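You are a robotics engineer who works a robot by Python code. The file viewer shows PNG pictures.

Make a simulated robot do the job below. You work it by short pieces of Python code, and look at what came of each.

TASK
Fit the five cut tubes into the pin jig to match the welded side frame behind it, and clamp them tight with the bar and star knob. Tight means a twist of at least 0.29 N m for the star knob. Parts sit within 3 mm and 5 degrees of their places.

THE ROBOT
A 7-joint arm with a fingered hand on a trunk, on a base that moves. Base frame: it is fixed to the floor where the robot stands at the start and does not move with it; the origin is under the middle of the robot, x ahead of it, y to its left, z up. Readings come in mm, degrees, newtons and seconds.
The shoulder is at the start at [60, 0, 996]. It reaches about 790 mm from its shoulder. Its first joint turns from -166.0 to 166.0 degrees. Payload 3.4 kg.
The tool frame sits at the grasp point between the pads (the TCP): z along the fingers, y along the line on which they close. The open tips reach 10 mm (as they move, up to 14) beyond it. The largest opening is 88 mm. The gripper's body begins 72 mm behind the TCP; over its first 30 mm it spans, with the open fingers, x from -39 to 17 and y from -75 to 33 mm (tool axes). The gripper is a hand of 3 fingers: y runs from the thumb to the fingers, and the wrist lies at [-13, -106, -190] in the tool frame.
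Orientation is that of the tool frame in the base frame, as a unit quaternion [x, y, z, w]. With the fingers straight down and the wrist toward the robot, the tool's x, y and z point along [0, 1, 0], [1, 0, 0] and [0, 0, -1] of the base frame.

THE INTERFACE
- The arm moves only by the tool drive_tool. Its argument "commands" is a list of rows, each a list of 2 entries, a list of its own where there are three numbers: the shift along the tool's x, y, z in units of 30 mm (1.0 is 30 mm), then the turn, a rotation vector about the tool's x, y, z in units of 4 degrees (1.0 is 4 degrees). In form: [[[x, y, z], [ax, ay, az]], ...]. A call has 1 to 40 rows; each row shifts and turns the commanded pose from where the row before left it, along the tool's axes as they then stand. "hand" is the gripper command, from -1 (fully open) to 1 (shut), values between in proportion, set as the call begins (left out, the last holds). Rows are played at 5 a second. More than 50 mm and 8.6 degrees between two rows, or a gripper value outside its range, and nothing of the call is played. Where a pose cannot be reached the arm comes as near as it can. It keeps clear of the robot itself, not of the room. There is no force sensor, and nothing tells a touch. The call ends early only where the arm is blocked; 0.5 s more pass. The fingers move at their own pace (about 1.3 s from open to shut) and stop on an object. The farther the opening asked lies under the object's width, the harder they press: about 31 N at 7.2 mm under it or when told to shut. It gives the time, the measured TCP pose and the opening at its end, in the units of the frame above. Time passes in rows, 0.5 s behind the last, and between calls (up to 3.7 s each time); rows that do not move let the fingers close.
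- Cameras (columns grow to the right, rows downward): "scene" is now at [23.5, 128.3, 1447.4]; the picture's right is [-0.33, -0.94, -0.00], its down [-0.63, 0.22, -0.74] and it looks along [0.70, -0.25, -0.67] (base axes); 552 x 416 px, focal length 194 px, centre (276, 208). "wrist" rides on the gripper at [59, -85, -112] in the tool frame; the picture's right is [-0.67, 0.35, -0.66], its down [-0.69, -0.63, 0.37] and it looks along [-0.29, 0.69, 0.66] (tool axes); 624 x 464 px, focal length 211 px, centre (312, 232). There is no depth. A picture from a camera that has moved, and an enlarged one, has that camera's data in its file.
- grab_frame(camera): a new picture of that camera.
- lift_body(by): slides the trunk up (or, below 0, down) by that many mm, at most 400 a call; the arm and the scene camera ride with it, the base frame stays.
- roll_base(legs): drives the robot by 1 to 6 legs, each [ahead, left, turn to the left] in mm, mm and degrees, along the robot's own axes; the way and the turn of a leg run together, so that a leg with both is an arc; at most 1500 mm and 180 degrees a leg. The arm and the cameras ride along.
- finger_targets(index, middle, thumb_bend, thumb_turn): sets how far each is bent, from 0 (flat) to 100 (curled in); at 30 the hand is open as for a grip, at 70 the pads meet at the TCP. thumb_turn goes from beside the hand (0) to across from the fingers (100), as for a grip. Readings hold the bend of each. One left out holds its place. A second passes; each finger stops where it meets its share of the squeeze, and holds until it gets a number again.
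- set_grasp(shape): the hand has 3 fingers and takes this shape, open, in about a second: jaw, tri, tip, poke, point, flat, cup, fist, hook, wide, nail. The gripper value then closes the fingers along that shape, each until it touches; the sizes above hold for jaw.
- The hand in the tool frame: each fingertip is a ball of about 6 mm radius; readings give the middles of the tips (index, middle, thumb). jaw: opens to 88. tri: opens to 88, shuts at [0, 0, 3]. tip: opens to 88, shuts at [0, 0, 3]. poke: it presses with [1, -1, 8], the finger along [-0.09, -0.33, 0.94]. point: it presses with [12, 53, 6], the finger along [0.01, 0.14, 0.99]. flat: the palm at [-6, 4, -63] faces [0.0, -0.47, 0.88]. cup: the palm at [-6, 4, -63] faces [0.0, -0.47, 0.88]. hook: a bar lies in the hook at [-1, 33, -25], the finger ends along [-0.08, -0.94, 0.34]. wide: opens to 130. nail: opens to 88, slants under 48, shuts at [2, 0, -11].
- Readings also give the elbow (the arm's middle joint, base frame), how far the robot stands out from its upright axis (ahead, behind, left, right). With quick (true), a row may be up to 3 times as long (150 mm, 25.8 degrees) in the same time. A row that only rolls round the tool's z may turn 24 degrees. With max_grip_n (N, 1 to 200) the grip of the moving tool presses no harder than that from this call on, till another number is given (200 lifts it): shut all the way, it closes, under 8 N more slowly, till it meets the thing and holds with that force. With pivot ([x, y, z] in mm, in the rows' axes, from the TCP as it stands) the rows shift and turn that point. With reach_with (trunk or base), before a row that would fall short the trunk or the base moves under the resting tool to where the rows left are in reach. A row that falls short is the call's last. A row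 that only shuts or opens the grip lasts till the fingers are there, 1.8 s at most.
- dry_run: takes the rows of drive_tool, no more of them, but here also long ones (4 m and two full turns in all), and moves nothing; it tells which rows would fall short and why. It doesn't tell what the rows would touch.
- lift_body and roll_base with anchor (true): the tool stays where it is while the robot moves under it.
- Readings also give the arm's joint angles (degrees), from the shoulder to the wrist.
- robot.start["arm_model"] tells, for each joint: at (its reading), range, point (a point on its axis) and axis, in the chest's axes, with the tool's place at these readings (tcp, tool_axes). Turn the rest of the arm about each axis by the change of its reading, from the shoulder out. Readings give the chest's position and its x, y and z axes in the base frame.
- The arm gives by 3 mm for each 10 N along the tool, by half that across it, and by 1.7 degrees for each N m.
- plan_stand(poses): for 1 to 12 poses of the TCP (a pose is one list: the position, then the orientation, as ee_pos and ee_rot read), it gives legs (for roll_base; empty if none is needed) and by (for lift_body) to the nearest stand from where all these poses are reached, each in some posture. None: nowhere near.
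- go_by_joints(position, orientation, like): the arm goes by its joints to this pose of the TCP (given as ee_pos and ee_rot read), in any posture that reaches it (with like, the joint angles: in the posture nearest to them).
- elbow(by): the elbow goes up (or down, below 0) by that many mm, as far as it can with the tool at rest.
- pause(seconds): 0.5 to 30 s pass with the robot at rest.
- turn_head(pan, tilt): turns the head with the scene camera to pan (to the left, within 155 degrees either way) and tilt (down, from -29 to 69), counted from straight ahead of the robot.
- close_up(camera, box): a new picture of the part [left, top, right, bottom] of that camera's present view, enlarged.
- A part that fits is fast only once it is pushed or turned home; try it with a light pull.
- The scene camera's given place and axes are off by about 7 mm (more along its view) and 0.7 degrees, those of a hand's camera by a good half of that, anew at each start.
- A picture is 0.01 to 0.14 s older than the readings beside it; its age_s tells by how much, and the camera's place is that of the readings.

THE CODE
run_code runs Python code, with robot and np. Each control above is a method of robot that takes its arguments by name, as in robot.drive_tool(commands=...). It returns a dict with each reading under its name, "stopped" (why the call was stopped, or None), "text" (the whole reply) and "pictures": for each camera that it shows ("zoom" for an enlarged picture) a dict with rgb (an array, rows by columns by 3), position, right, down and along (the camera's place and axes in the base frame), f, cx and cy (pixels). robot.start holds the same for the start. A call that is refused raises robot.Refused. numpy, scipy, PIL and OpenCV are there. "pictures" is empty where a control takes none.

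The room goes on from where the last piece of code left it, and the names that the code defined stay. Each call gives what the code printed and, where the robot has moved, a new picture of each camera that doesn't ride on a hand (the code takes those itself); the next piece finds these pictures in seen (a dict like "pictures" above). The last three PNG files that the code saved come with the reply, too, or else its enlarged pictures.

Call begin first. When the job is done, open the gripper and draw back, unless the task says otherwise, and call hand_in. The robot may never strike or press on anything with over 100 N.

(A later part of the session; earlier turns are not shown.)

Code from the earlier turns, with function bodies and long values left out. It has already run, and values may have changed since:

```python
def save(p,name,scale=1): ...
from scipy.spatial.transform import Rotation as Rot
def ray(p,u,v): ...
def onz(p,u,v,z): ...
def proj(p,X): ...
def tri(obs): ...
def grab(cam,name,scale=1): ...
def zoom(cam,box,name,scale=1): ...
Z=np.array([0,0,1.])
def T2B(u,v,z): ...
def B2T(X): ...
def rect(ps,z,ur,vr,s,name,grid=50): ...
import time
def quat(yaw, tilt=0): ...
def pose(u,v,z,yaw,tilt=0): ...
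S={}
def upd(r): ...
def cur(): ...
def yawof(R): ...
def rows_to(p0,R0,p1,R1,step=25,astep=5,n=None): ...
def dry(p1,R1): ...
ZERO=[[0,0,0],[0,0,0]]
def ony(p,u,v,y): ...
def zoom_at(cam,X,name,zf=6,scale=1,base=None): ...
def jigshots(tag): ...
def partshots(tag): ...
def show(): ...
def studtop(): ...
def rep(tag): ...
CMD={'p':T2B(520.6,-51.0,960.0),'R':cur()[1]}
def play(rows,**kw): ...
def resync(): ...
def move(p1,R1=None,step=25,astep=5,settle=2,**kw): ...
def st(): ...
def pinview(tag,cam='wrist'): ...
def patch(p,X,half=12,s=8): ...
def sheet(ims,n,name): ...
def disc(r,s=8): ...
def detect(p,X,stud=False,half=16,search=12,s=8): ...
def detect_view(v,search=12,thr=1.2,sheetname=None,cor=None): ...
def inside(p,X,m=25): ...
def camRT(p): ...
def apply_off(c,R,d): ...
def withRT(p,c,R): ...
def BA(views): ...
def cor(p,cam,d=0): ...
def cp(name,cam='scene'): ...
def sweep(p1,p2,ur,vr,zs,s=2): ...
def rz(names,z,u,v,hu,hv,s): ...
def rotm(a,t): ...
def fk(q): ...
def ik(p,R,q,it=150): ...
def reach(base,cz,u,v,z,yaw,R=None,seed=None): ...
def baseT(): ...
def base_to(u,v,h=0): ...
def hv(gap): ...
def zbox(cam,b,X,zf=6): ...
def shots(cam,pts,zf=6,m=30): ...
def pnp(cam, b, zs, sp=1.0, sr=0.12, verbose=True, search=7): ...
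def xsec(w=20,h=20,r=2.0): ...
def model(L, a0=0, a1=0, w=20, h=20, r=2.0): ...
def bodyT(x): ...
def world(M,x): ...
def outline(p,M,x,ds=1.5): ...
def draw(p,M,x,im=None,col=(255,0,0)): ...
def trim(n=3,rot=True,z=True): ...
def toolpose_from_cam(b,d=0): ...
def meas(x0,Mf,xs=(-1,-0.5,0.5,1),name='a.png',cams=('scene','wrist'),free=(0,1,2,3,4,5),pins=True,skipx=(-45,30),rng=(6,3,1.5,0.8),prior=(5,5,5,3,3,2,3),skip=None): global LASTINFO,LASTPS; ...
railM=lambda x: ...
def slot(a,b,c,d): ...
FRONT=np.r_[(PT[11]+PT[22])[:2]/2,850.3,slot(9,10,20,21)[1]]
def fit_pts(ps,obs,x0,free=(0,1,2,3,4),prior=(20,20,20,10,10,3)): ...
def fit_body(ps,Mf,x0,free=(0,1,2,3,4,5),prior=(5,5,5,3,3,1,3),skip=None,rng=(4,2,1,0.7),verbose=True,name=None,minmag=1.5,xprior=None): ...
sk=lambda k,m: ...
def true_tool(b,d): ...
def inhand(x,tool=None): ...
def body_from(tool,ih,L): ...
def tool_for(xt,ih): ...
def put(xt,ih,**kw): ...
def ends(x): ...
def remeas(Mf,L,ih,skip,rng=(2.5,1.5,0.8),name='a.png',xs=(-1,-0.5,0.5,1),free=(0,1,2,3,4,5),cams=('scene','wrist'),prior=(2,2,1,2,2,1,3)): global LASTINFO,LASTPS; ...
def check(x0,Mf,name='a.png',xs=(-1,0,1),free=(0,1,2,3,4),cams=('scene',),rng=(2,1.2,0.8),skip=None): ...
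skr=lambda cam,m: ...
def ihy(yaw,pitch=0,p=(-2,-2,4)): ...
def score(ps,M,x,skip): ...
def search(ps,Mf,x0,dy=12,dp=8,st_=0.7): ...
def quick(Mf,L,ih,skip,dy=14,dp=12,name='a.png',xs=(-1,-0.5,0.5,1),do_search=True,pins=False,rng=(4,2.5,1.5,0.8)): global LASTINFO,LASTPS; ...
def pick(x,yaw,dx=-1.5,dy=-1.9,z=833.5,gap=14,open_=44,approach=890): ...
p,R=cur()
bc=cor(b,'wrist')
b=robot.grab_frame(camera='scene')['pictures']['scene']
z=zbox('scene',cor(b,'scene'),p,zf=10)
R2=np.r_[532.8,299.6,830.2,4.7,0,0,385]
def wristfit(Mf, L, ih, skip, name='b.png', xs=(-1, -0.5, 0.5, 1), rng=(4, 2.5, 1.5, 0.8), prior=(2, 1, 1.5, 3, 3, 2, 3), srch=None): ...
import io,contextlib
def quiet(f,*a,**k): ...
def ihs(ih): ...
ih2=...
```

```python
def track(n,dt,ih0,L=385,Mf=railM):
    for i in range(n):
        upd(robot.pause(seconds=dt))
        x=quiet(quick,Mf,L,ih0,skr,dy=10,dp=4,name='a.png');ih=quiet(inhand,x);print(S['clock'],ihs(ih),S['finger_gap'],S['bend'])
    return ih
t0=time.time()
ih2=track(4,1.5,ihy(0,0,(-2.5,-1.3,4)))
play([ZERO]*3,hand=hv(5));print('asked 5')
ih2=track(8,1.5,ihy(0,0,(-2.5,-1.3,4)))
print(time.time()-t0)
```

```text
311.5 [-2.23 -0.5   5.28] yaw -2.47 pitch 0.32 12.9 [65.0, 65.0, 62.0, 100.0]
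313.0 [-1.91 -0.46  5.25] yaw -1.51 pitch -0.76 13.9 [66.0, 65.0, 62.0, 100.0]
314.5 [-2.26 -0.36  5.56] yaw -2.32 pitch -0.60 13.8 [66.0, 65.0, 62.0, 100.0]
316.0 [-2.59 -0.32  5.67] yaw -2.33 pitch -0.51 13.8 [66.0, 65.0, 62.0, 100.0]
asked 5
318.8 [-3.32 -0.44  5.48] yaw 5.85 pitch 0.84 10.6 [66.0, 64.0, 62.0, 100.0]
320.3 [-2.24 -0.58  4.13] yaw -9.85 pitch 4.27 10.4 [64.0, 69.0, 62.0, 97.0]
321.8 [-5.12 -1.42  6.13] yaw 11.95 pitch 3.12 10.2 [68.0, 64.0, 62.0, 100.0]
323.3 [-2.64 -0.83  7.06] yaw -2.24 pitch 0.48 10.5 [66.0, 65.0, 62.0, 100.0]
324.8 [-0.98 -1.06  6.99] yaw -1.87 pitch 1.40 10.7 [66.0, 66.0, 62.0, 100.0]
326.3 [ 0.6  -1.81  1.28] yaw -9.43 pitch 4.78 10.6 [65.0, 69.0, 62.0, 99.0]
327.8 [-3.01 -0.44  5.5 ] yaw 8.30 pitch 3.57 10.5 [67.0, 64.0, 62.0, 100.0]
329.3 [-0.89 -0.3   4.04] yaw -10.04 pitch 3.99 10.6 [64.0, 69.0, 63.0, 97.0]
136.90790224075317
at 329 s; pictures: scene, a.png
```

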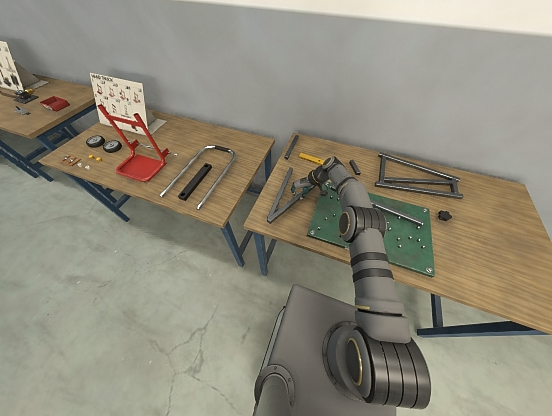

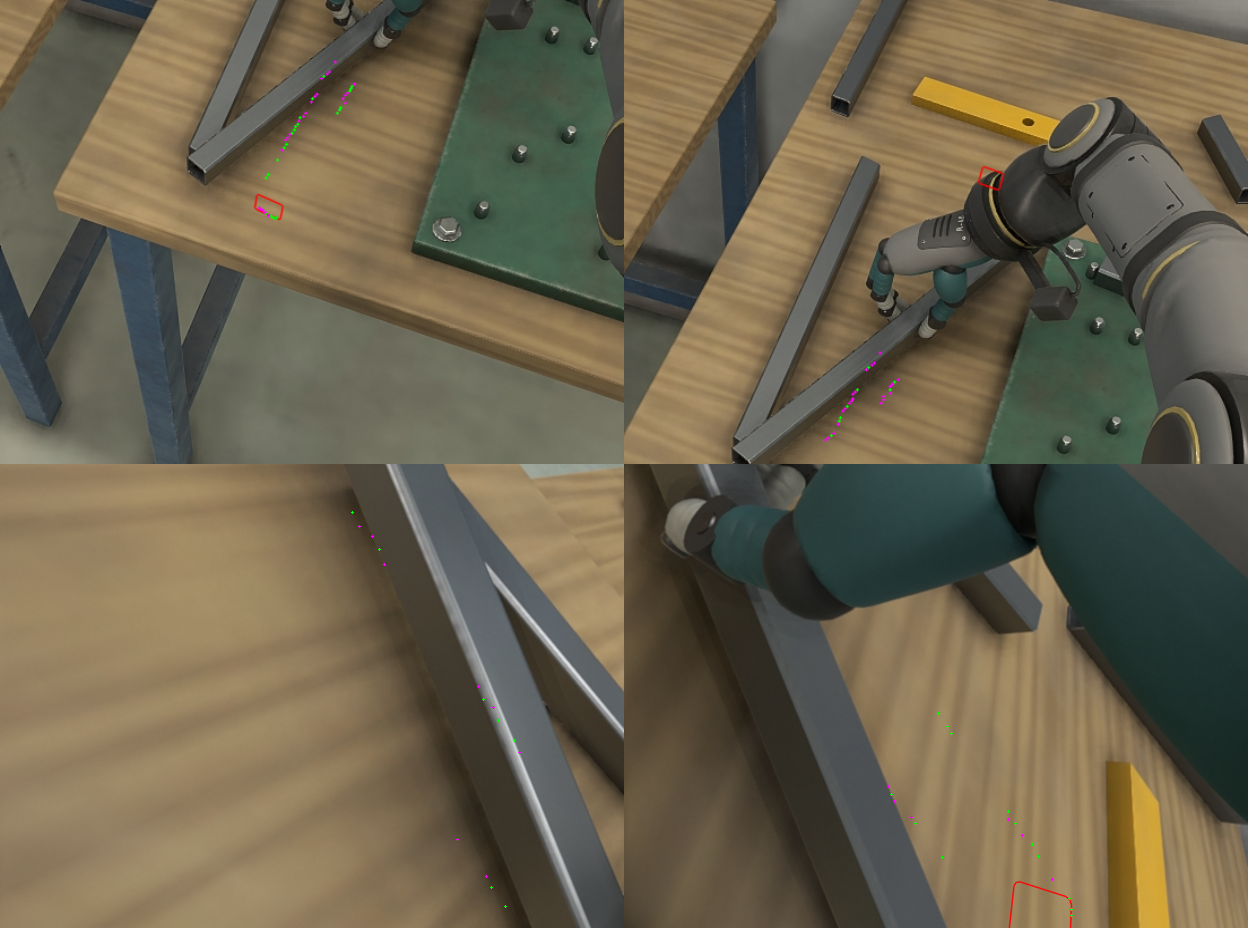

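```python
move(CMD['p']+Z*15,step=5,hand=hv(9.5),settle=6);st()
for i in range(4):
    upd(robot.pause(seconds=1.0));print(S['clock'],S['finger_gap'],S['bend'],S['fingertips'])
x=quick(railM,385,ihy(0,0,(-2.5,-1,6)),skr,dy=12,dp=8,name='a.png');ih2=inhand(x);print(ihs(ih2))
```

```text
t 331.3 uvz [529.33 299.37 863.2 ] yaw 94.68 err [-1.85 -1.61  1.7 ] [-0.02  0.11  0.  ] gap 12.5 J [-15.4, 75.2, 7.3, 39.1, 34.0, 61.8, -93.4] base [-32.7, 35.9, -19.7] cz 1113.2
332.3 12.9 [65.0, 65.0, 62.0, 100.0] [[5.1, 11.8, 2.8], [-9.0, 10.7, 3.9], [0.1, -16.8, 2.7]]
333.3 12.8 [65.0, 65.0, 62.0, 100.0] [[5.8, 11.3, 2.9], [-9.0, 10.7, 3.9], [0.1, -16.8, 2.7]]
334.3 12.8 [65.0, 65.0, 62.0, 100.0] [[5.8, 11.3, 2.9], [-9.0, 10.7, 3.9], [0.1, -16.8, 2.7]]
335.3 12.8 [65.0, 65.0, 62.0, 100.0] [[5.8, 11.3, 2.9], [-9.0, 10.7, 3.9], [0.1, -16.8, 2.7]]
[[812.26  -2.4    4.8 ]
 [783.56  -3.2    4.  ]
 [775.52  -1.6    5.6 ]]
fit [534.9  298.84 852.74   1.72   4.37   3.71 385.  ] n 352 inl 227 med 0.21 sd [0.24 0.08 0.14 0.03 0.05 0.35]
ends [array([342.27, 293.69, 857.47]), array([725.97, 305.24, 828.11])]
in hand [-3.25  0.02  8.81] xaxis [-57.05  -2.97   4.35] tool-cmd [ 0.48 -2.49  0.05] [-0.06  0.16 -0.01]
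[-3.25  0.02  8.81] yaw -2.98 pitch 4.36
at 335 s; pictures: scene, a.png
```

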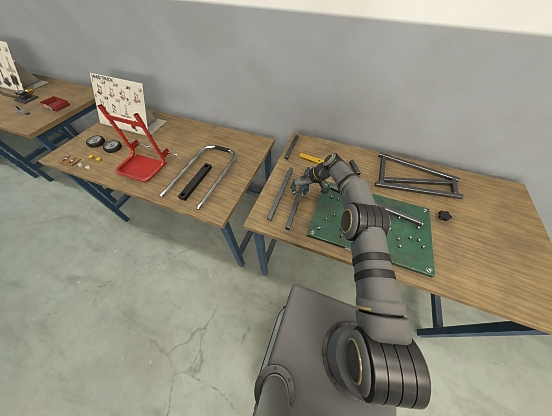

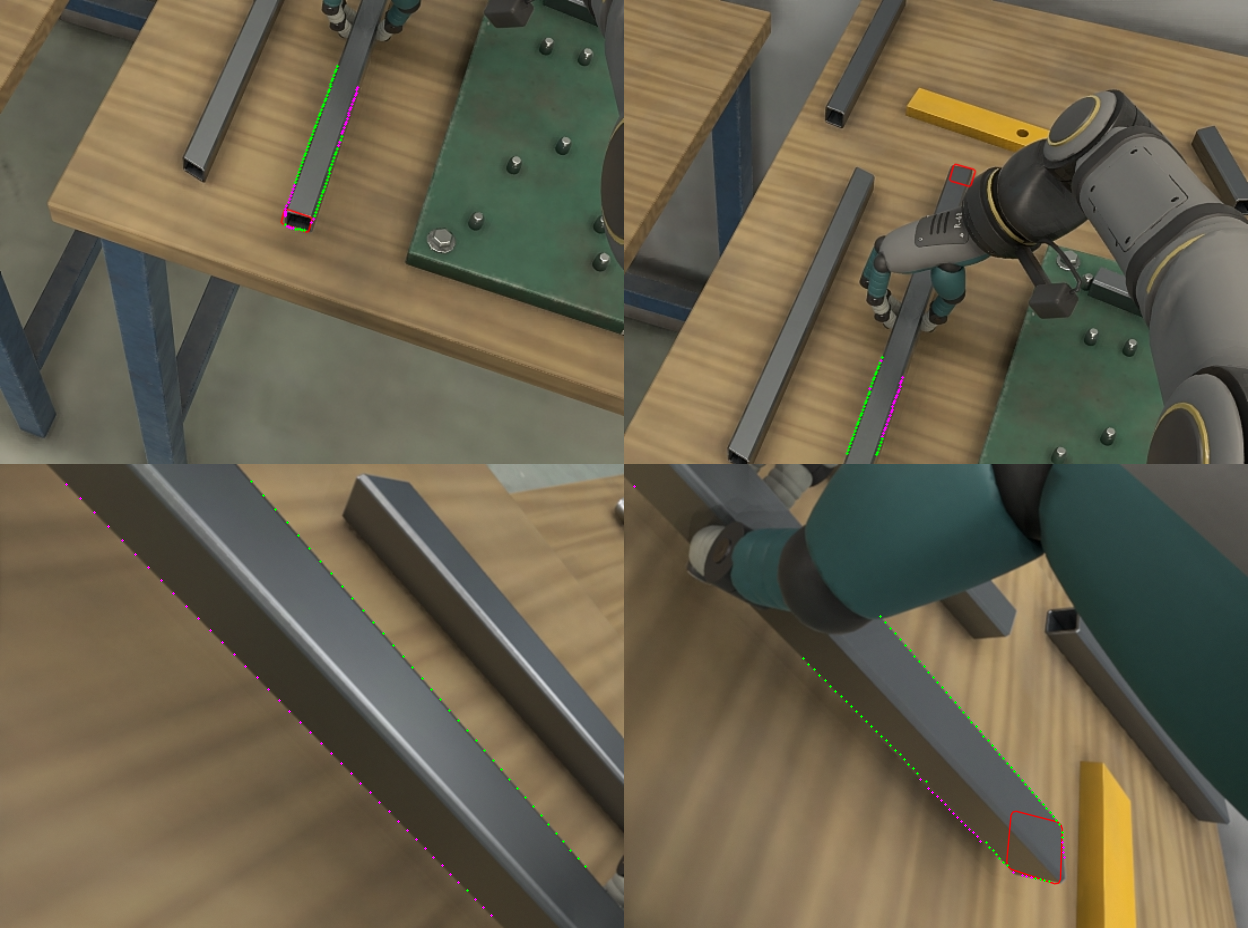

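```python
move(CMD['p']-Z*15,step=4,settle=0);move(CMD['p']-Z*8.5,step=2);st()
play([ZERO]*5,hand=hv(44))
move(CMD['p']+Z*40,step=8);move(T2B(480,150,930),quat(70))
b,zs=shots('scene',[T2B(340,295,830),T2B(725,305,830)],zf=5);ps=[cor(z,'scene') for z in zs]
x=search(ps,railM,np.r_[533,299,830.2,2,0,0,385],6,0,0.5)
R2=meas(x,railM,xs=(-1,0,1),cams=('scene','wrist'),free=(0,1,3),rng=(5,3,1.5,0.8),skip=lambda k,m:False)
```

```text
t 338.0 uvz [531.11 299.15 839.5 ] yaw 94.68 err [-0.08 -1.83  1.5 ] [ 0.  0. -0.] gap 12.9 J [-15.5, 79.5, 7.5, 35.4, 33.9, 61.2, -94.1] base [-32.7, 35.9, -19.7] cz 1113.2
[[552.    0.5   0. ]
 [552.    0.    0. ]
 [552.   -0.5   0. ]]
scene pins 13 med err 0.10 max 0.21 shift uvz [ 0.19 -0.45  0.25] rot [ 0.01 -0.02 -0.02]
wrist pins 8 med err 0.08 max 0.17 shift uvz [-0.17  0.67  0.21] rot [0.09 0.04 0.05]
fit [533.73 298.24 830.2    1.68   0.     0.   385.  ] n 832 inl 469 med 0.33 sd [0.08 0.03 0.01]
at 344 s; pictures: scene, a.png
```

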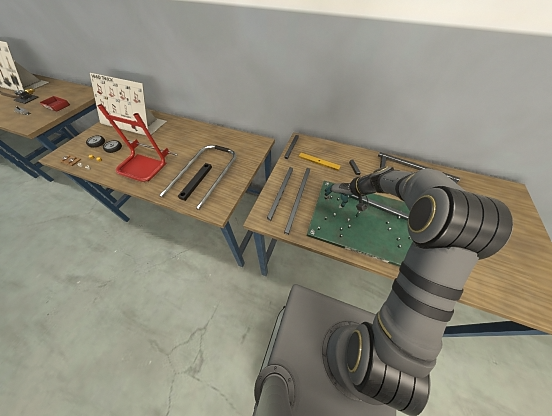

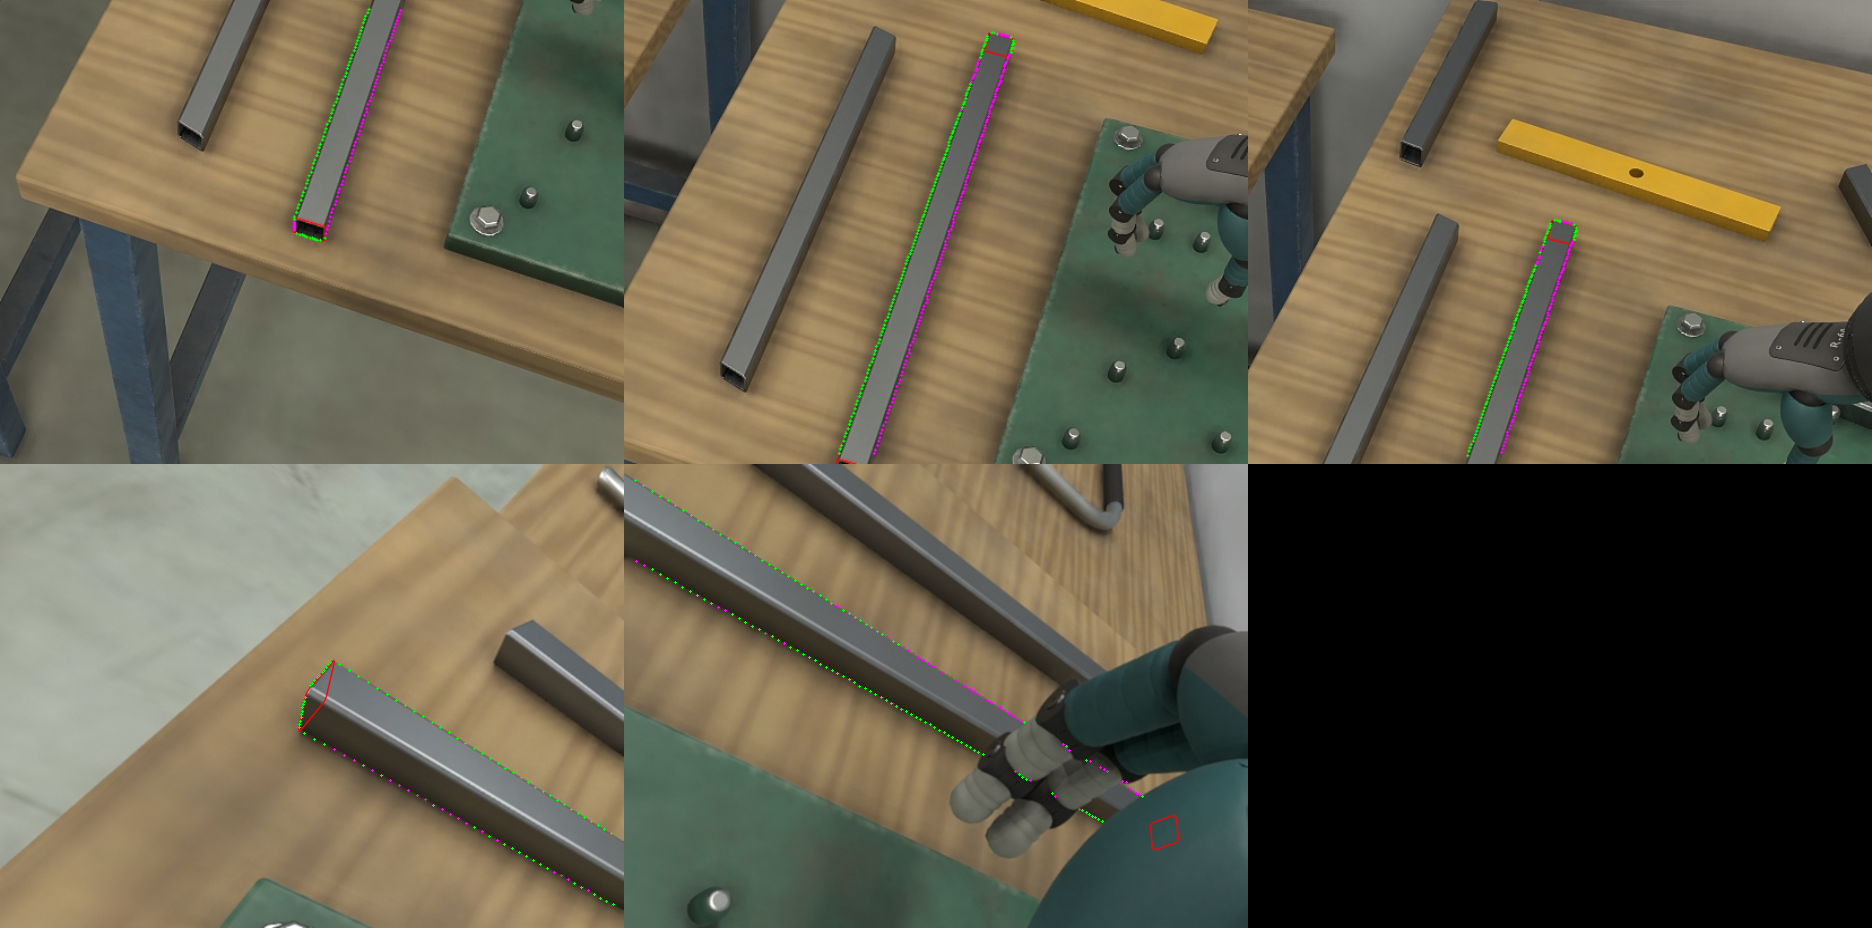

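```python
def smove(p1,R1=None,T=3.0,settle=0,**kw):
    if R1 is None:R1=CMD['R']
    p0,R0=CMD['p'].copy(),CMD['R'];n=max(2,int(T*5));t=np.arange(n+1)/n;s=t*t*(3-2*t);w=(R0.inv()*R1).as_rotvec();rows=[]
    for i in range(n):
        R=R0*Rot.from_rotvec(w*s[i]);ds=s[i+1]-s[i]
        rows.append([[float(a) for a in R.inv().apply((p1-p0)*ds)/30],[float(a) for a in np.degrees(w*ds)/4]])
    return play(rows+[ZERO]*settle,**kw)
pick(R2,90+R2[3],z=831.0,gap=9.5,approach=880,dx=-2,dy=-1)
smove(CMD['p']+Z*85,T=1.6)
smove(T2B(431.5,-19,915),quat(9),T=5);st()
smove(T2B(431.5,-19,878),T=1.4,settle=3);st();print(S['bend'])
upd(robot.turn_head(pan=-10,tilt=58))
x=quick(railM,385,ihy(0,0,(-2,-1,2.5)),skr,dy=5,dp=4,name='a.png',pins=True);ih2=inhand(x);print(ihs(ih2))
```

```text
t 348.7 uvz [531.45 297.57 845.3 ] yaw 91.67 err [-0.25 -1.61  3.3 ] [-0.38  0.16 -0.01] gap 43.2 J [-16.6, 76.8, 4.5, 39.4, 36.8, 59.0, -92.6] base [-32.7, 35.9, -19.7] cz 1115.4
t 350.6 uvz [531.37 300.51 831.7 ] yaw 91.67 err [-0.33  1.33  0.7 ] [ 0. -0.  0.] gap 43.2 J [-16.8, 79.6, 4.6, 36.8, 36.7, 58.8, -92.6] base [-32.7, 35.9, -19.7] cz 1115.4
t 353.7 uvz [531.94 300.08 831.4 ] yaw 91.56 err [0.24 0.9  0.4 ] [-0.11 -0.02 -0.11] gap 13.6 J [-16.9, 79.8, 4.6, 36.5, 36.7, 58.7, -92.4] base [-32.7, 35.9, -19.7] cz 1115.4
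[[13.8, 9.7, 3.6], [-8.4, 10.8, 2.4], [3.3, -16.1, 2.6]] [65.0, 66.0, 60.0, 100.0]
t 362.3 uvz [429.78 -18.07 913.1 ] yaw 8.79 err [-1.72  0.93 -1.9 ] [ 0.45 -0.14 -0.21] gap 14.7 J [18.7, 20.1, 6.4, 127.7, 101.4, 11.5, -120.2] base [-32.7, 35.9, -19.7] cz 1112.8
t 364.5 uvz [430.59 -17.04 876.4 ] yaw 8.95 err [-0.91  1.96 -1.6 ] [ 0.45 -0.14 -0.05] gap 14.3 J [10.2, 27.3, -2.2, 126.8, 123.5, 16.5, -141.0] base [-32.7, 35.9, -19.7] cz 1112.8
[66.0, 66.0, 61.0, 100.0]
scene pins 7 med err 0.08 max 0.15 shift uvz [-0.14  0.15 -0.23] rot [-0.   -0.01  0.02]
wrist pins 10 med err 0.05 max 1.20 shift uvz [ 0.32  0.25 -0.54] rot [-0.01 -0.04 -0.02]
[[679.96  -2.6    3.2 ]
 [665.23  -2.6    4.  ]
 [661.98  -3.4    2.4 ]]
fit [430.25 -21.54 874.1  -82.78   5.06   6.33 385.  ] n 359 inl 320 med 0.12 sd [0.23 0.12 0.32 0.06 0.09 0.51]
ends [array([407.13, 169.69, 881.17]), array([ 455.34, -210.77,  847.23])]
in hand [-4.11 -2.85  0.25] xaxis [-57.08  -1.66   4.67] tool-cmd [ 0.93  1.95 -3.62] [ 0.38 -0.01 -0.11]
[-4.11 -2.85  0.25] yaw -1.67 pitch 4.68
at 366 s; pictures: scene, a.png
```

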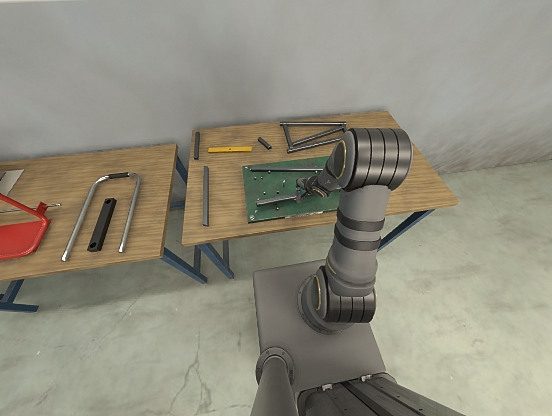

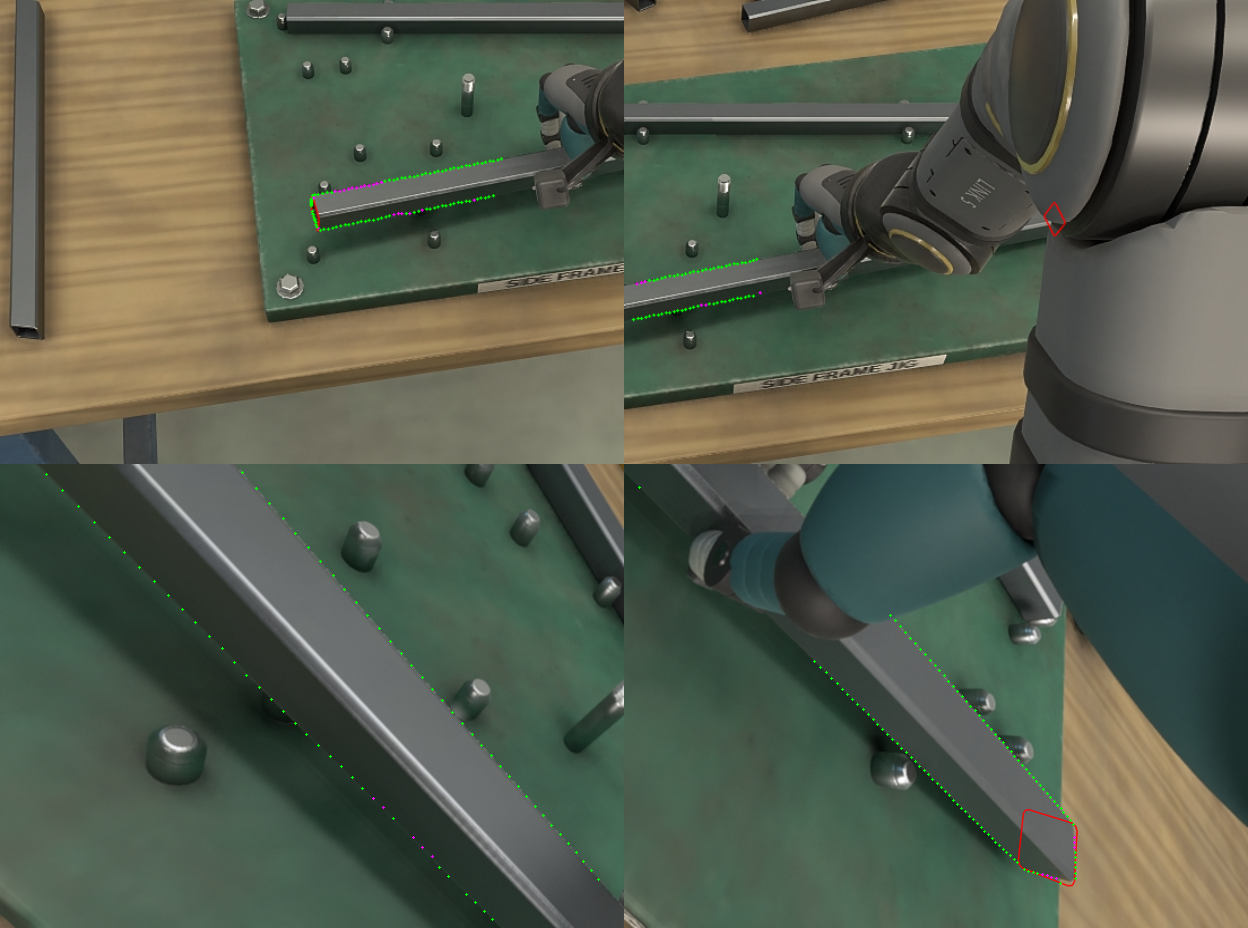

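```python
x[5]=3;IH=inhand(x);BIAS=np.array([0.5,1.7,-2.8])
def sput(xt,ih,T=1.6,settle=2,**kw):
    p,R=tool_for(xt,ih);return smove(p-T2B(*BIAS),R,T=T,settle=settle,**kw)
sput([FRONT[0],FRONT[1],871,FRONT[3]],IH,T=2);st();print(S['bend'])
x=quick(railM,385,IH,skr,dy=2.4,dp=2.4,name='a.png',pins=True);ih2=inhand(x);print(ihs(ih2));print('target ends',ends(np.r_[FRONT,0,0,385]))
```

```text
in hand [-4.11 -2.85  0.25] xaxis [-57.08  -1.66   4.67] tool-cmd [ 0.93  1.95 -3.62] [ 0.38 -0.01 -0.11]
t 368.3 uvz [433.07 -18.07 870.  ] yaw 10.62 err [ 1.15  0.19 -3.57] [ 0.36 -0.25  0.14] gap 13.6 J [5.1, 27.9, -4.7, 125.6, 126.3, 12.1, -144.7] base [-32.7, 35.9, -19.7] cz 1112.8
[65.0, 66.0, 62.0, 100.0]
scene pins 7 med err 0.09 max 0.12 shift uvz [-0.22  0.03 -0.25] rot [-0.   -0.02  0.01]
wrist pins 10 med err 0.04 max 0.11 shift uvz [-1.62  0.25  0.02] rot [-0.06  0.02  0.01]
[[514.64  -2.4    2.4 ]
 [462.85  -2.4    1.6 ]
 [443.09  -1.6    2.4 ]]
fit [430.97 -19.18 868.49 -85.6    1.64   4.08 385.  ] n 355 inl 329 med 0.05 sd [0.23 0.15 0.32 0.07 0.1  0.56]
ends [array([416.91, 173.01, 864.04]), array([ 446.41, -210.7 ,  853.01])]
in hand [-1.91 -2.51  1.08] xaxis [-56.65  -6.06   6.09] tool-cmd [ 1.2   1.49 -4.25] [ 0.46 -0.33  0.06]
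[-1.91 -2.51  1.08] yaw -6.11 pitch 6.10
target ends [array([400.91, 169.11, 840.3 ]), array([ 459.84, -211.35,  840.3 ])]
at 368 s; pictures: scene, a.png
```

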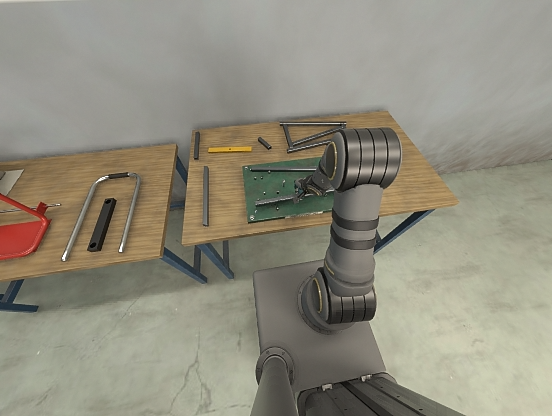

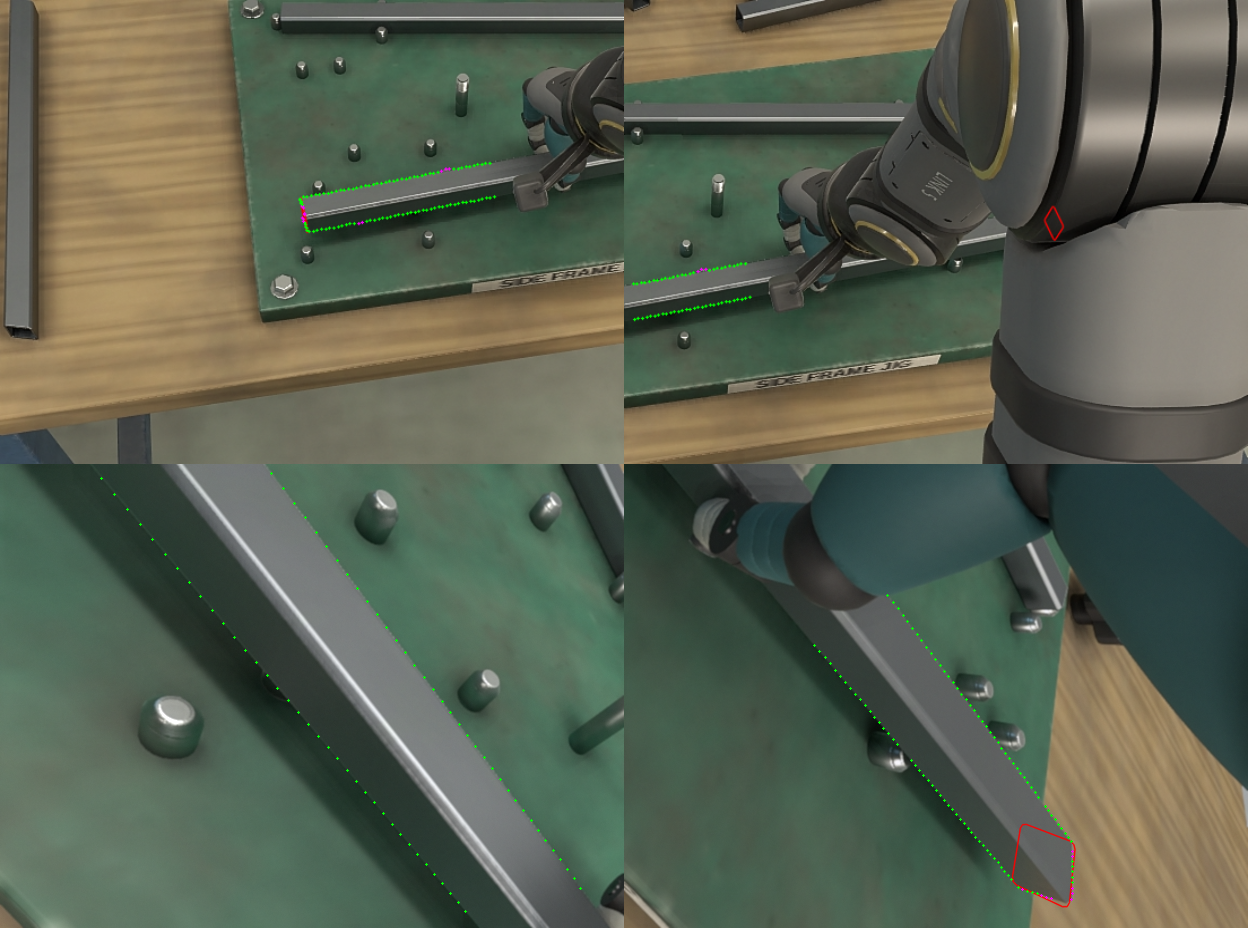

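```python
smove(CMD['p']+Z*9,T=1.0,settle=2);st()
ih=ih2
for i in range(4):
    x=quiet(quick,railM,385,ih,skr,dy=5.6,dp=2.4,name='a.png');ih=quiet(inhand,x);print(S['clock'],ihs(ih),'roll %.1f'%x[5],S['finger_gap'],S['bend'],ends(x))
    if i<3: upd(robot.pause(seconds=0.6))
```

```text
t 370.4 uvz [434.48 -17.26 879.4 ] yaw 10.62 err [ 2.56  1.   -3.17] [ 0.36 -0.25  0.14] gap 13.5 J [8.2, 26.0, -1.5, 125.6, 121.8, 10.1, -141.0] base [-32.7, 35.9, -19.7] cz 1112.8
370.4 [-1.69 -3.87 -1.43] yaw 0.95 pitch 6.63 roll 3.4 13.5 [66.0, 65.0, 61.0, 100.0] [array([393.64, 169.89, 879.88]), array([ 468.75, -207.31,  862.5 ])]
371.0 [-0.91 -2.56  0.59] yaw -1.55 pitch 6.87 roll 4.2 13.6 [65.0, 65.0, 61.0, 100.0] [array([403.12, 172.17, 878.07]), array([ 461.72, -207.91,  859.85])]
371.6 [-0.97 -2.24  1.  ] yaw -0.89 pitch 7.61 roll 3.3 13.6 [65.0, 65.0, 61.0, 100.0] [array([401.16, 171.79, 880.2 ]), array([ 463.97, -207.33,  856.89])]
372.2 [-0.9  -2.21  1.06] yaw -1.00 pitch 7.91 roll 3.5 13.6 [65.0, 65.0, 61.0, 100.0] [array([401.64, 171.93, 881.15]), array([ 463.57, -207.21,  855.82])]
at 372 s; pictures: scene, a.png
```

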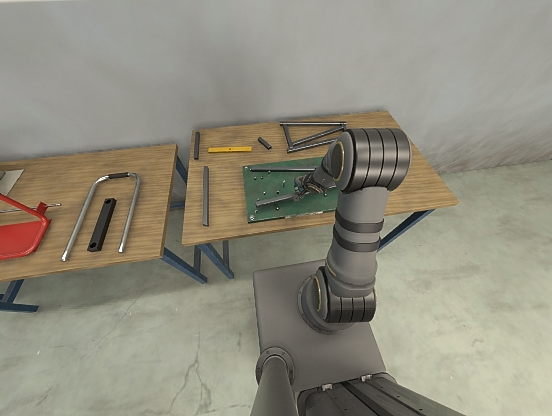

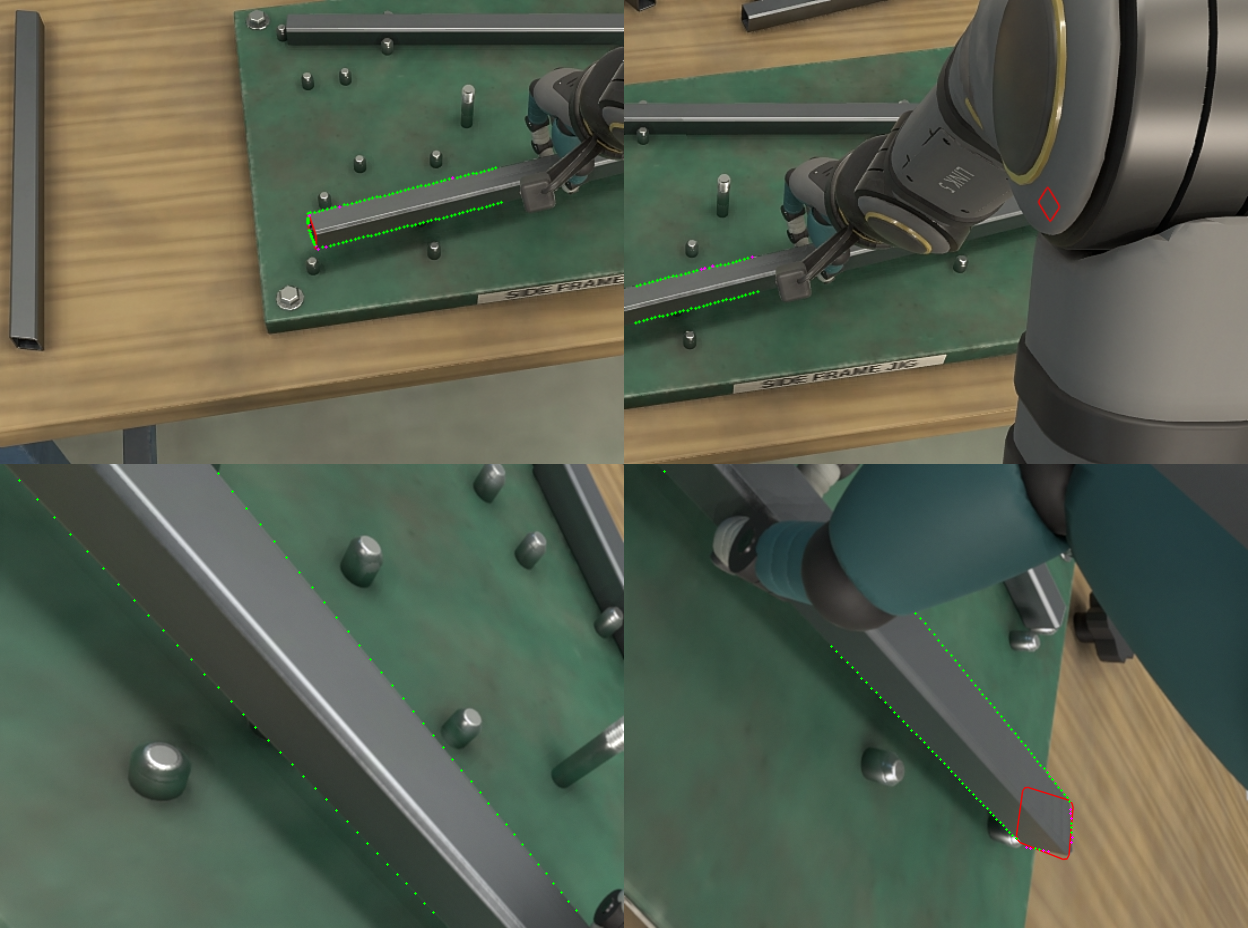

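```python
def slot_err(x,T,L=385,ss=(-192.5,-110,0,110,192.5)):
    # along / across offsets and bottom height at stations, in the slot's frame
    W=world(np.array([[s,0,-10] for s in ss]),x);c,R=bodyT(np.r_[T,0,0]);E=R.inv().apply(W-c)
    print('   along %.1f'%(R.inv().apply(bodyT(x)[0]-c)[0]),'across',E[:,1],'bottom z',W[:,2]);return E
x=quick(railM,385,ih,skr,dy=3.2,dp=2.4,name='a.png',pins=True);ih=inhand(x);print(ihs(ih));E=slot_err(x,FRONT)
c,R=bodyT(np.r_[FRONT,0,0]);al=R.inv().apply(bodyT(x)[0]-c)[0]
dyaw=np.clip(FRONT[3]-x[3],-1.5,1.5)
smove(CMD['p']-R.apply([al+0.7,E[2,1],0])+Z*2,Rot.from_euler('z',dyaw,degrees=True)*CMD['R'],T=1.4,settle=5);st()
x=quick(railM,385,ih,skr,dy=3.2,dp=2.4,name='a.png',pins=True);ih=inhand(x);print(ihs(ih));E=slot_err(x,FRONT)
if abs(E[3,1])<2.0 and abs(E[2,1])<2:
    smove(CMD['p']-Z*12,T=1.2,settle=2);st()
    x=quick(railM,385,ih,skr,dy=3.2,dp=3.2,name='a.png',pins=True);ih=inhand(x);print(ihs(ih));E=slot_err(x,FRONT)
```

```text
scene pins 7 med err 0.09 max 0.16 shift uvz [-0.46  0.01 -0.26] rot [-0.01 -0.03  0.02]
wrist pins 9 med err 0.02 max 1.25 shift uvz [-0.2  -0.1  -0.22] rot [-0.08 -0.02  0.12]
[[807.    -0.     0.  ]
 [785.52   0.8    1.6 ]
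 [777.59  -0.8   -0.8 ]]
fit [432.58 -18.36 877.73 -80.75   3.55   2.63 385.  ] n 353 inl 330 med 0.05 sd [0.25 0.12 0.34 0.07 0.1  0.61]
ends [array([402.05, 171.96, 879.68]), array([ 463.81, -207.3 ,  855.84])]
in hand [-0.84 -1.64  1.63] xaxis [-56.76  -1.14   7.76] tool-cmd [ 2.17  1.16 -3.36] [ 0.48 -0.31  0.07]
[-0.84 -1.64  1.63] yaw -1.15 pitch 7.78
   along -2.4 across [1.57 2.21 3.05 3.9  4.54] bottom z [879.68 874.57 867.76 860.94 855.84]
t 374.8 uvz [429.41 -18.21 883.3 ] yaw 10.15 err [ 0.25  2.2  -1.27] [ 0.39 -0.43  0.1 ] gap 14.4 J [8.2, 25.1, -1.9, 126.6, 121.8, 10.2, -140.9] base [-32.7, 35.9, -19.7] cz 1112.8
scene pins 6 med err 0.03 max 0.10 shift uvz [-0.15  0.08 -0.13] rot [ 0.   -0.01  0.01]
wrist pins 11 med err 0.07 max 1.44 shift uvz [-0.53 -0.02 -0.42] rot [-0.03  0.04  0.03]
[[435.98  -3.2   -1.6 ]
 [432.42  -2.4   -0.8 ]
 [431.48   1.6    2.4 ]]
fit [428.32 -21.75 880.12 -84.34   2.12   2.21 385.  ] n 114 inl 48 med 0.52 sd [0.51 0.18 0.71 0.14 0.21 1.25]
ends [array([409.71, 170.09, 877.26]), array([ 447.62, -212.77,  863.02])]
in hand [-2.04 -2.57  1.72] xaxis [-56.77  -4.29   6.48] tool-cmd [ 1.38  1.25 -3.  ] [ 0.47 -0.35  0.01]
[-2.04 -2.57  1.72] yaw -4.32 pitch 6.50
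   along 0.3 across [  8.85   4.32  -1.72  -7.76 -12.29] bottom z [877.26 874.21 870.14 866.07 863.02]
at 375 s; pictures: scene, a.png
```

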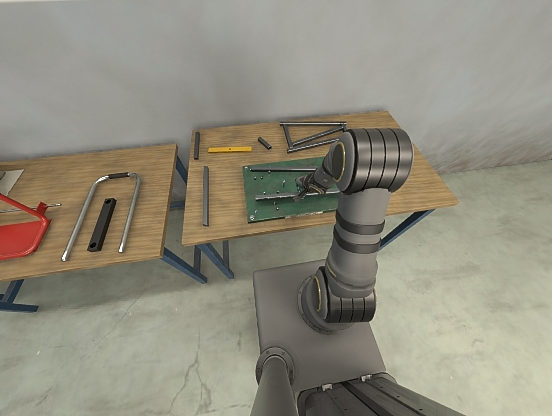

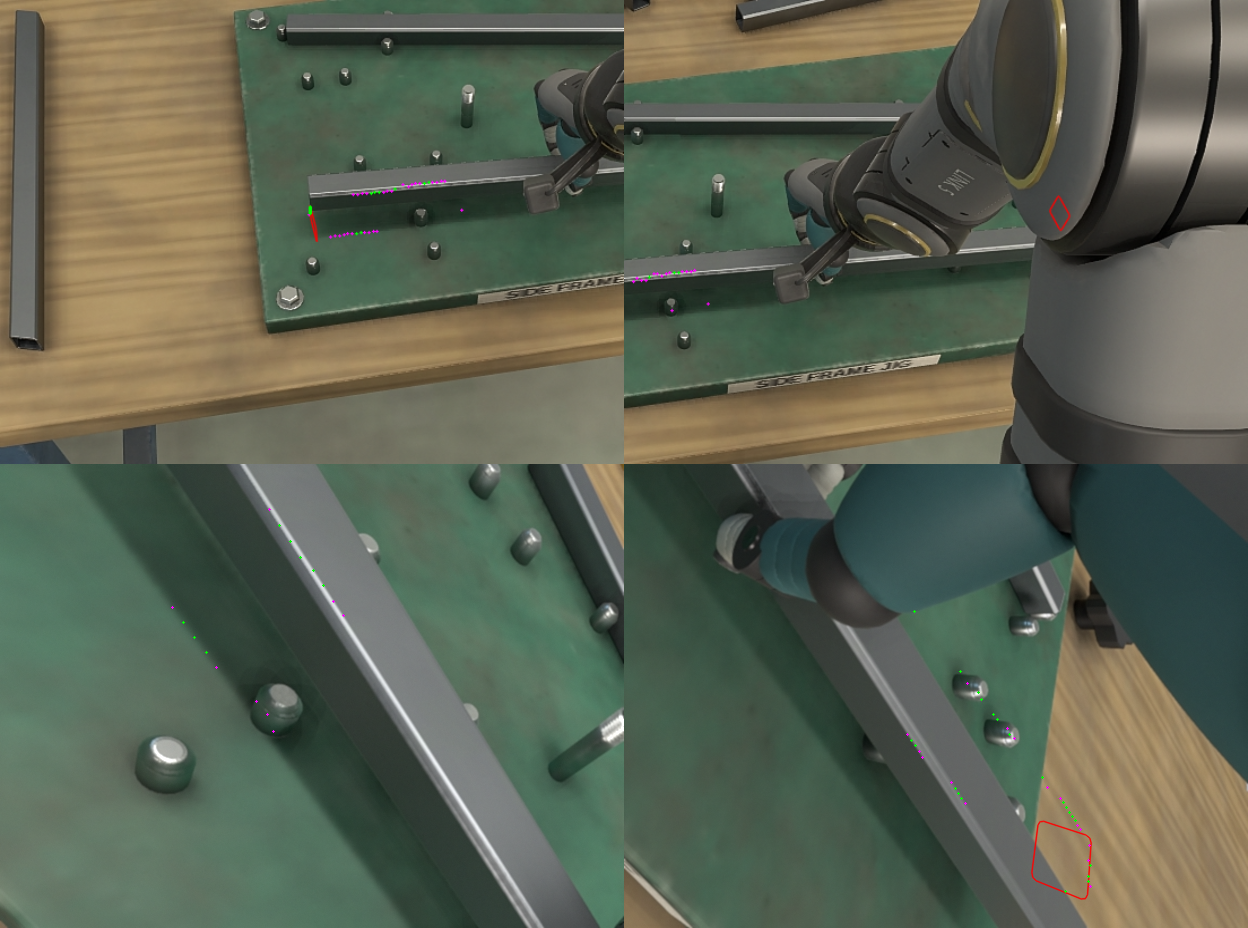

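```python
def fast_yaw(ih,L=385,Mf=railM,dy=14):
    # rough yaw/pitch in the hand from one plain wrist picture and one scene zoom
    b=robot.grab_frame(camera='wrist')['pictures']['wrist'];tool=true_tool(b,np.zeros(6));x0=body_from(tool,ih,L)
    s=robot.grab_frame(camera='scene')['pictures']['scene'];c,R=bodyT(x0);z=zbox('scene',cor(s,'scene'),c+R.apply([-L/3,0,0]),zf=4)
    ps=[cor(b,'wrist'),cor(z,'scene')];x=quiet(search,ps,Mf,x0,dy,3,1.0)
    x=fit_body(ps,Mf,x,skip=lambda k,m:skr(('wrist','scene')[k],m),rng=(3,1.5),verbose=False,prior=(1,1,1,3,3,1),name='a.png')
    return quiet(inhand,x,tool),x
print(S['bend'],S['finger_gap'])
smove(CMD['p']+Z*8,T=0.8)
r=upd(robot.finger_targets(index=67,middle=67,thumb_bend=65))
for i in range(10):
    h_,x=fast_yaw(ihy(0,7.5,(-1,-2,2)));print(S['clock'],ihs(h_),S['finger_gap'],S['bend'],S['fingertips'])
    upd(robot.pause(seconds=0.6))
```

```text
[66.0, 67.0, 61.0, 100.0] 14.4
377.2 [-0.12 -0.17  6.23] yaw -9.92 pitch 9.68 13.4 [60.0, 63.0, 69.0, 100.0] [[7.2, 14.2, 5.1], [-10.7, 11.3, 6.4], [3.1, -14.6, 3.5]]
377.8 [0.25 0.21 6.23] yaw -11.56 pitch 9.37 13.3 [60.0, 63.0, 68.0, 99.0] [[7.2, 14.2, 5.1], [-10.7, 11.3, 6.4], [3.9, -13.1, 5.0]]
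378.4 [0.2  0.32 6.4 ] yaw -11.55 pitch 9.12 13.3 [60.0, 63.0, 68.0, 99.0] [[7.2, 14.2, 5.1], [-10.7, 11.3, 6.4], [3.9, -13.1, 5.0]]
379.0 [0.15 0.36 6.44] yaw -11.54 pitch 9.18 13.3 [60.0, 63.0, 68.0, 99.0] [[7.2, 14.2, 5.1], [-10.7, 11.3, 6.4], [3.9, -13.1, 5.0]]
379.6 [0.26 0.31 6.37] yaw -11.54 pitch 9.28 13.3 [60.0, 63.0, 68.0, 99.0] [[7.2, 14.2, 5.1], [-10.7, 11.3, 6.4], [3.9, -13.1, 5.0]]
380.2 [0.1  0.36 6.45] yaw -11.55 pitch 9.24 13.3 [60.0, 63.0, 68.0, 99.0] [[7.2, 14.2, 5.1], [-10.7, 11.3, 6.4], [3.9, -13.1, 5.0]]
380.8 [0.22 0.38 6.41] yaw -11.54 pitch 9.23 13.3 [60.0, 63.0, 68.0, 99.0] [[7.2, 14.2, 5.1], [-10.7, 11.3, 6.4], [3.9, -13.1, 5.0]]
381.4 [0.35 0.42 6.42] yaw -11.56 pitch 9.22 13.3 [60.0, 63.0, 68.0, 99.0] [[7.2, 14.2, 5.1], [-10.7, 11.3, 6.4], [3.9, -13.1, 5.0]]
382.0 [0.23 0.35 6.4 ] yaw -11.55 pitch 9.23 13.3 [60.0, 63.0, 68.0, 99.0] [[7.2, 14.2, 5.1], [-10.7, 11.3, 6.4], [3.9, -13.1, 5.0]]
382.6 [0.19 0.29 6.35] yaw -11.53 pitch 9.26 13.3 [60.0, 63.0, 68.0, 99.0] [[7.2, 14.2, 5.1], [-10.7, 11.3, 6.4], [3.9, -13.1, 5.0]]
at 383 s; pictures: scene, a.png
```

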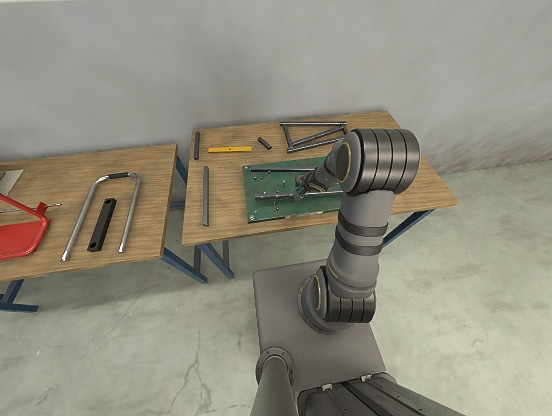

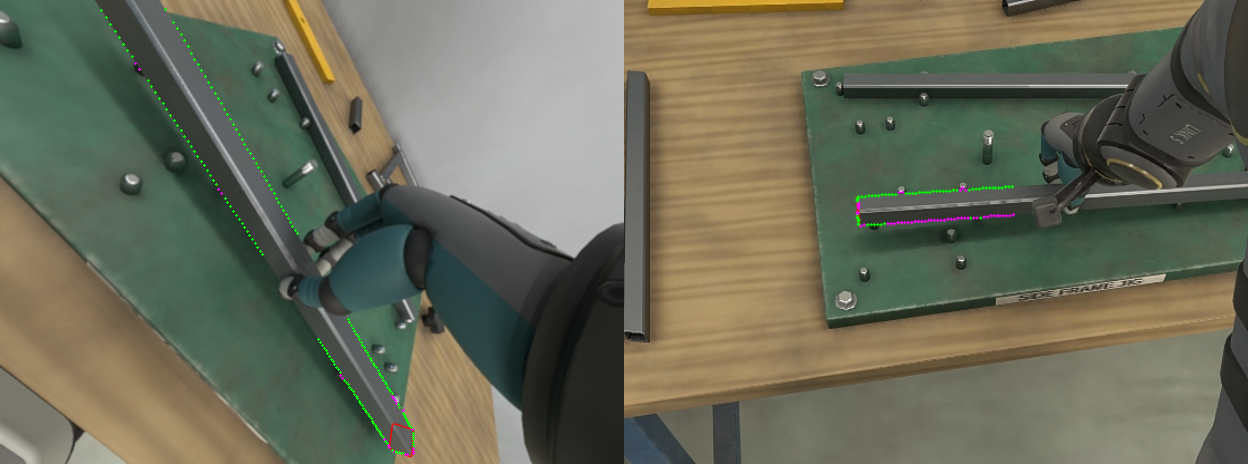

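```python
x=quick(railM,385,h_,skr,do_search=False,pins=True);x[5]*=0.7;IH=inhand(x);print(ihs(IH));BIAS=np.array([1.2,1.3,-3.0])
pp,RR=tool_for([FRONT[0],FRONT[1],850,FRONT[3]],IH);print(dry(pp,RR)['text'])
sput([FRONT[0],FRONT[1],880,FRONT[3]],IH,T=3,settle=0)
sput([FRONT[0],FRONT[1],869,FRONT[3]],IH,T=1.4,settle=3);st()
x=quick(railM,385,IH,skr,dy=2.4,dp=2.4,pins=True);ih=inhand(x);print(ihs(ih));E=slot_err(x,FRONT)
```

```text
scene pins 7 med err 0.03 max 0.11 shift uvz [-0.08  0.06 -0.17] rot [ 0.   -0.01  0.01]
wrist pins 9 med err 0.03 max 1.57 shift uvz [0.33 1.   0.28] rot [-0.   -0.2   0.06]
fit [429.87 -19.66 882.55 -91.25   4.93   2.91 385.  ] n 453 inl 431 med 0.07 sd [0.23 0.12 0.3  0.07 0.1  0.63]
ends [array([434.59, 172.93, 889.15]), array([ 426.21, -210.55,  856.04])]
in hand [-0.4  -0.78  5.78] xaxis [-55.43 -10.94   9.54] tool-cmd [ 1.59  1.74 -4.33] [ 0.44 -0.37 -0.01]
[-0.4  -0.78  5.78] yaw -11.16 pitch 9.59
every row is in reach
fingertips at the last pose, as now bent (base frame): [[413.0, -156.0, 848.0], [410.0, -173.0, 850.0], [385.0, -159.0, 853.0]]
t 388.4 uvz [431.17 -19.6  874.5 ] yaw 19.69 err [ 1.18  1.19 -3.05] [ 0.46 -0.32 -0.2 ] gap 13.3 J [14.7, 27.3, 5.3, 124.4, 110.6, 7.7, -142.5] base [-32.7, 35.9, -19.7] cz 1113.3
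scene pins 8 med err 0.10 max 0.14 shift uvz [-0.36  0.13 -0.27] rot [ 0.01 -0.03 -0.  ]
wrist pins 8 med err 0.06 max 0.16 shift uvz [ 0.43 -0.05 -0.22] rot [-0.03 -0.05 -0.05]
[[853.35   0.     0.  ]
 [837.71   0.     0.8 ]
 [836.61   0.8    1.6 ]]
fit [430.28 -20.75 868.27 -81.32   0.61   0.04 385.  ] n 356 inl 345 med 0.03 sd [0.2  0.11 0.27 0.06 0.09 0.61]
ends [array([401.21, 169.64, 860.31]), array([ 459.33, -210.93,  856.23])]
in hand [-0.13 -0.82  5.64] xaxis [-55.39 -10.94   9.77] tool-cmd [ 1.22  1.37 -3.82] [ 0.41 -0.17 -0.1 ]
[-0.13 -0.82  5.64] yaw -11.18 pitch 9.82
   along -0.4 across [ 0.38  0.21 -0.03 -0.27 -0.45] bottom z [860.31 859.44 858.27 857.11 856.23]
at 388 s; pictures: scene, a.png
```

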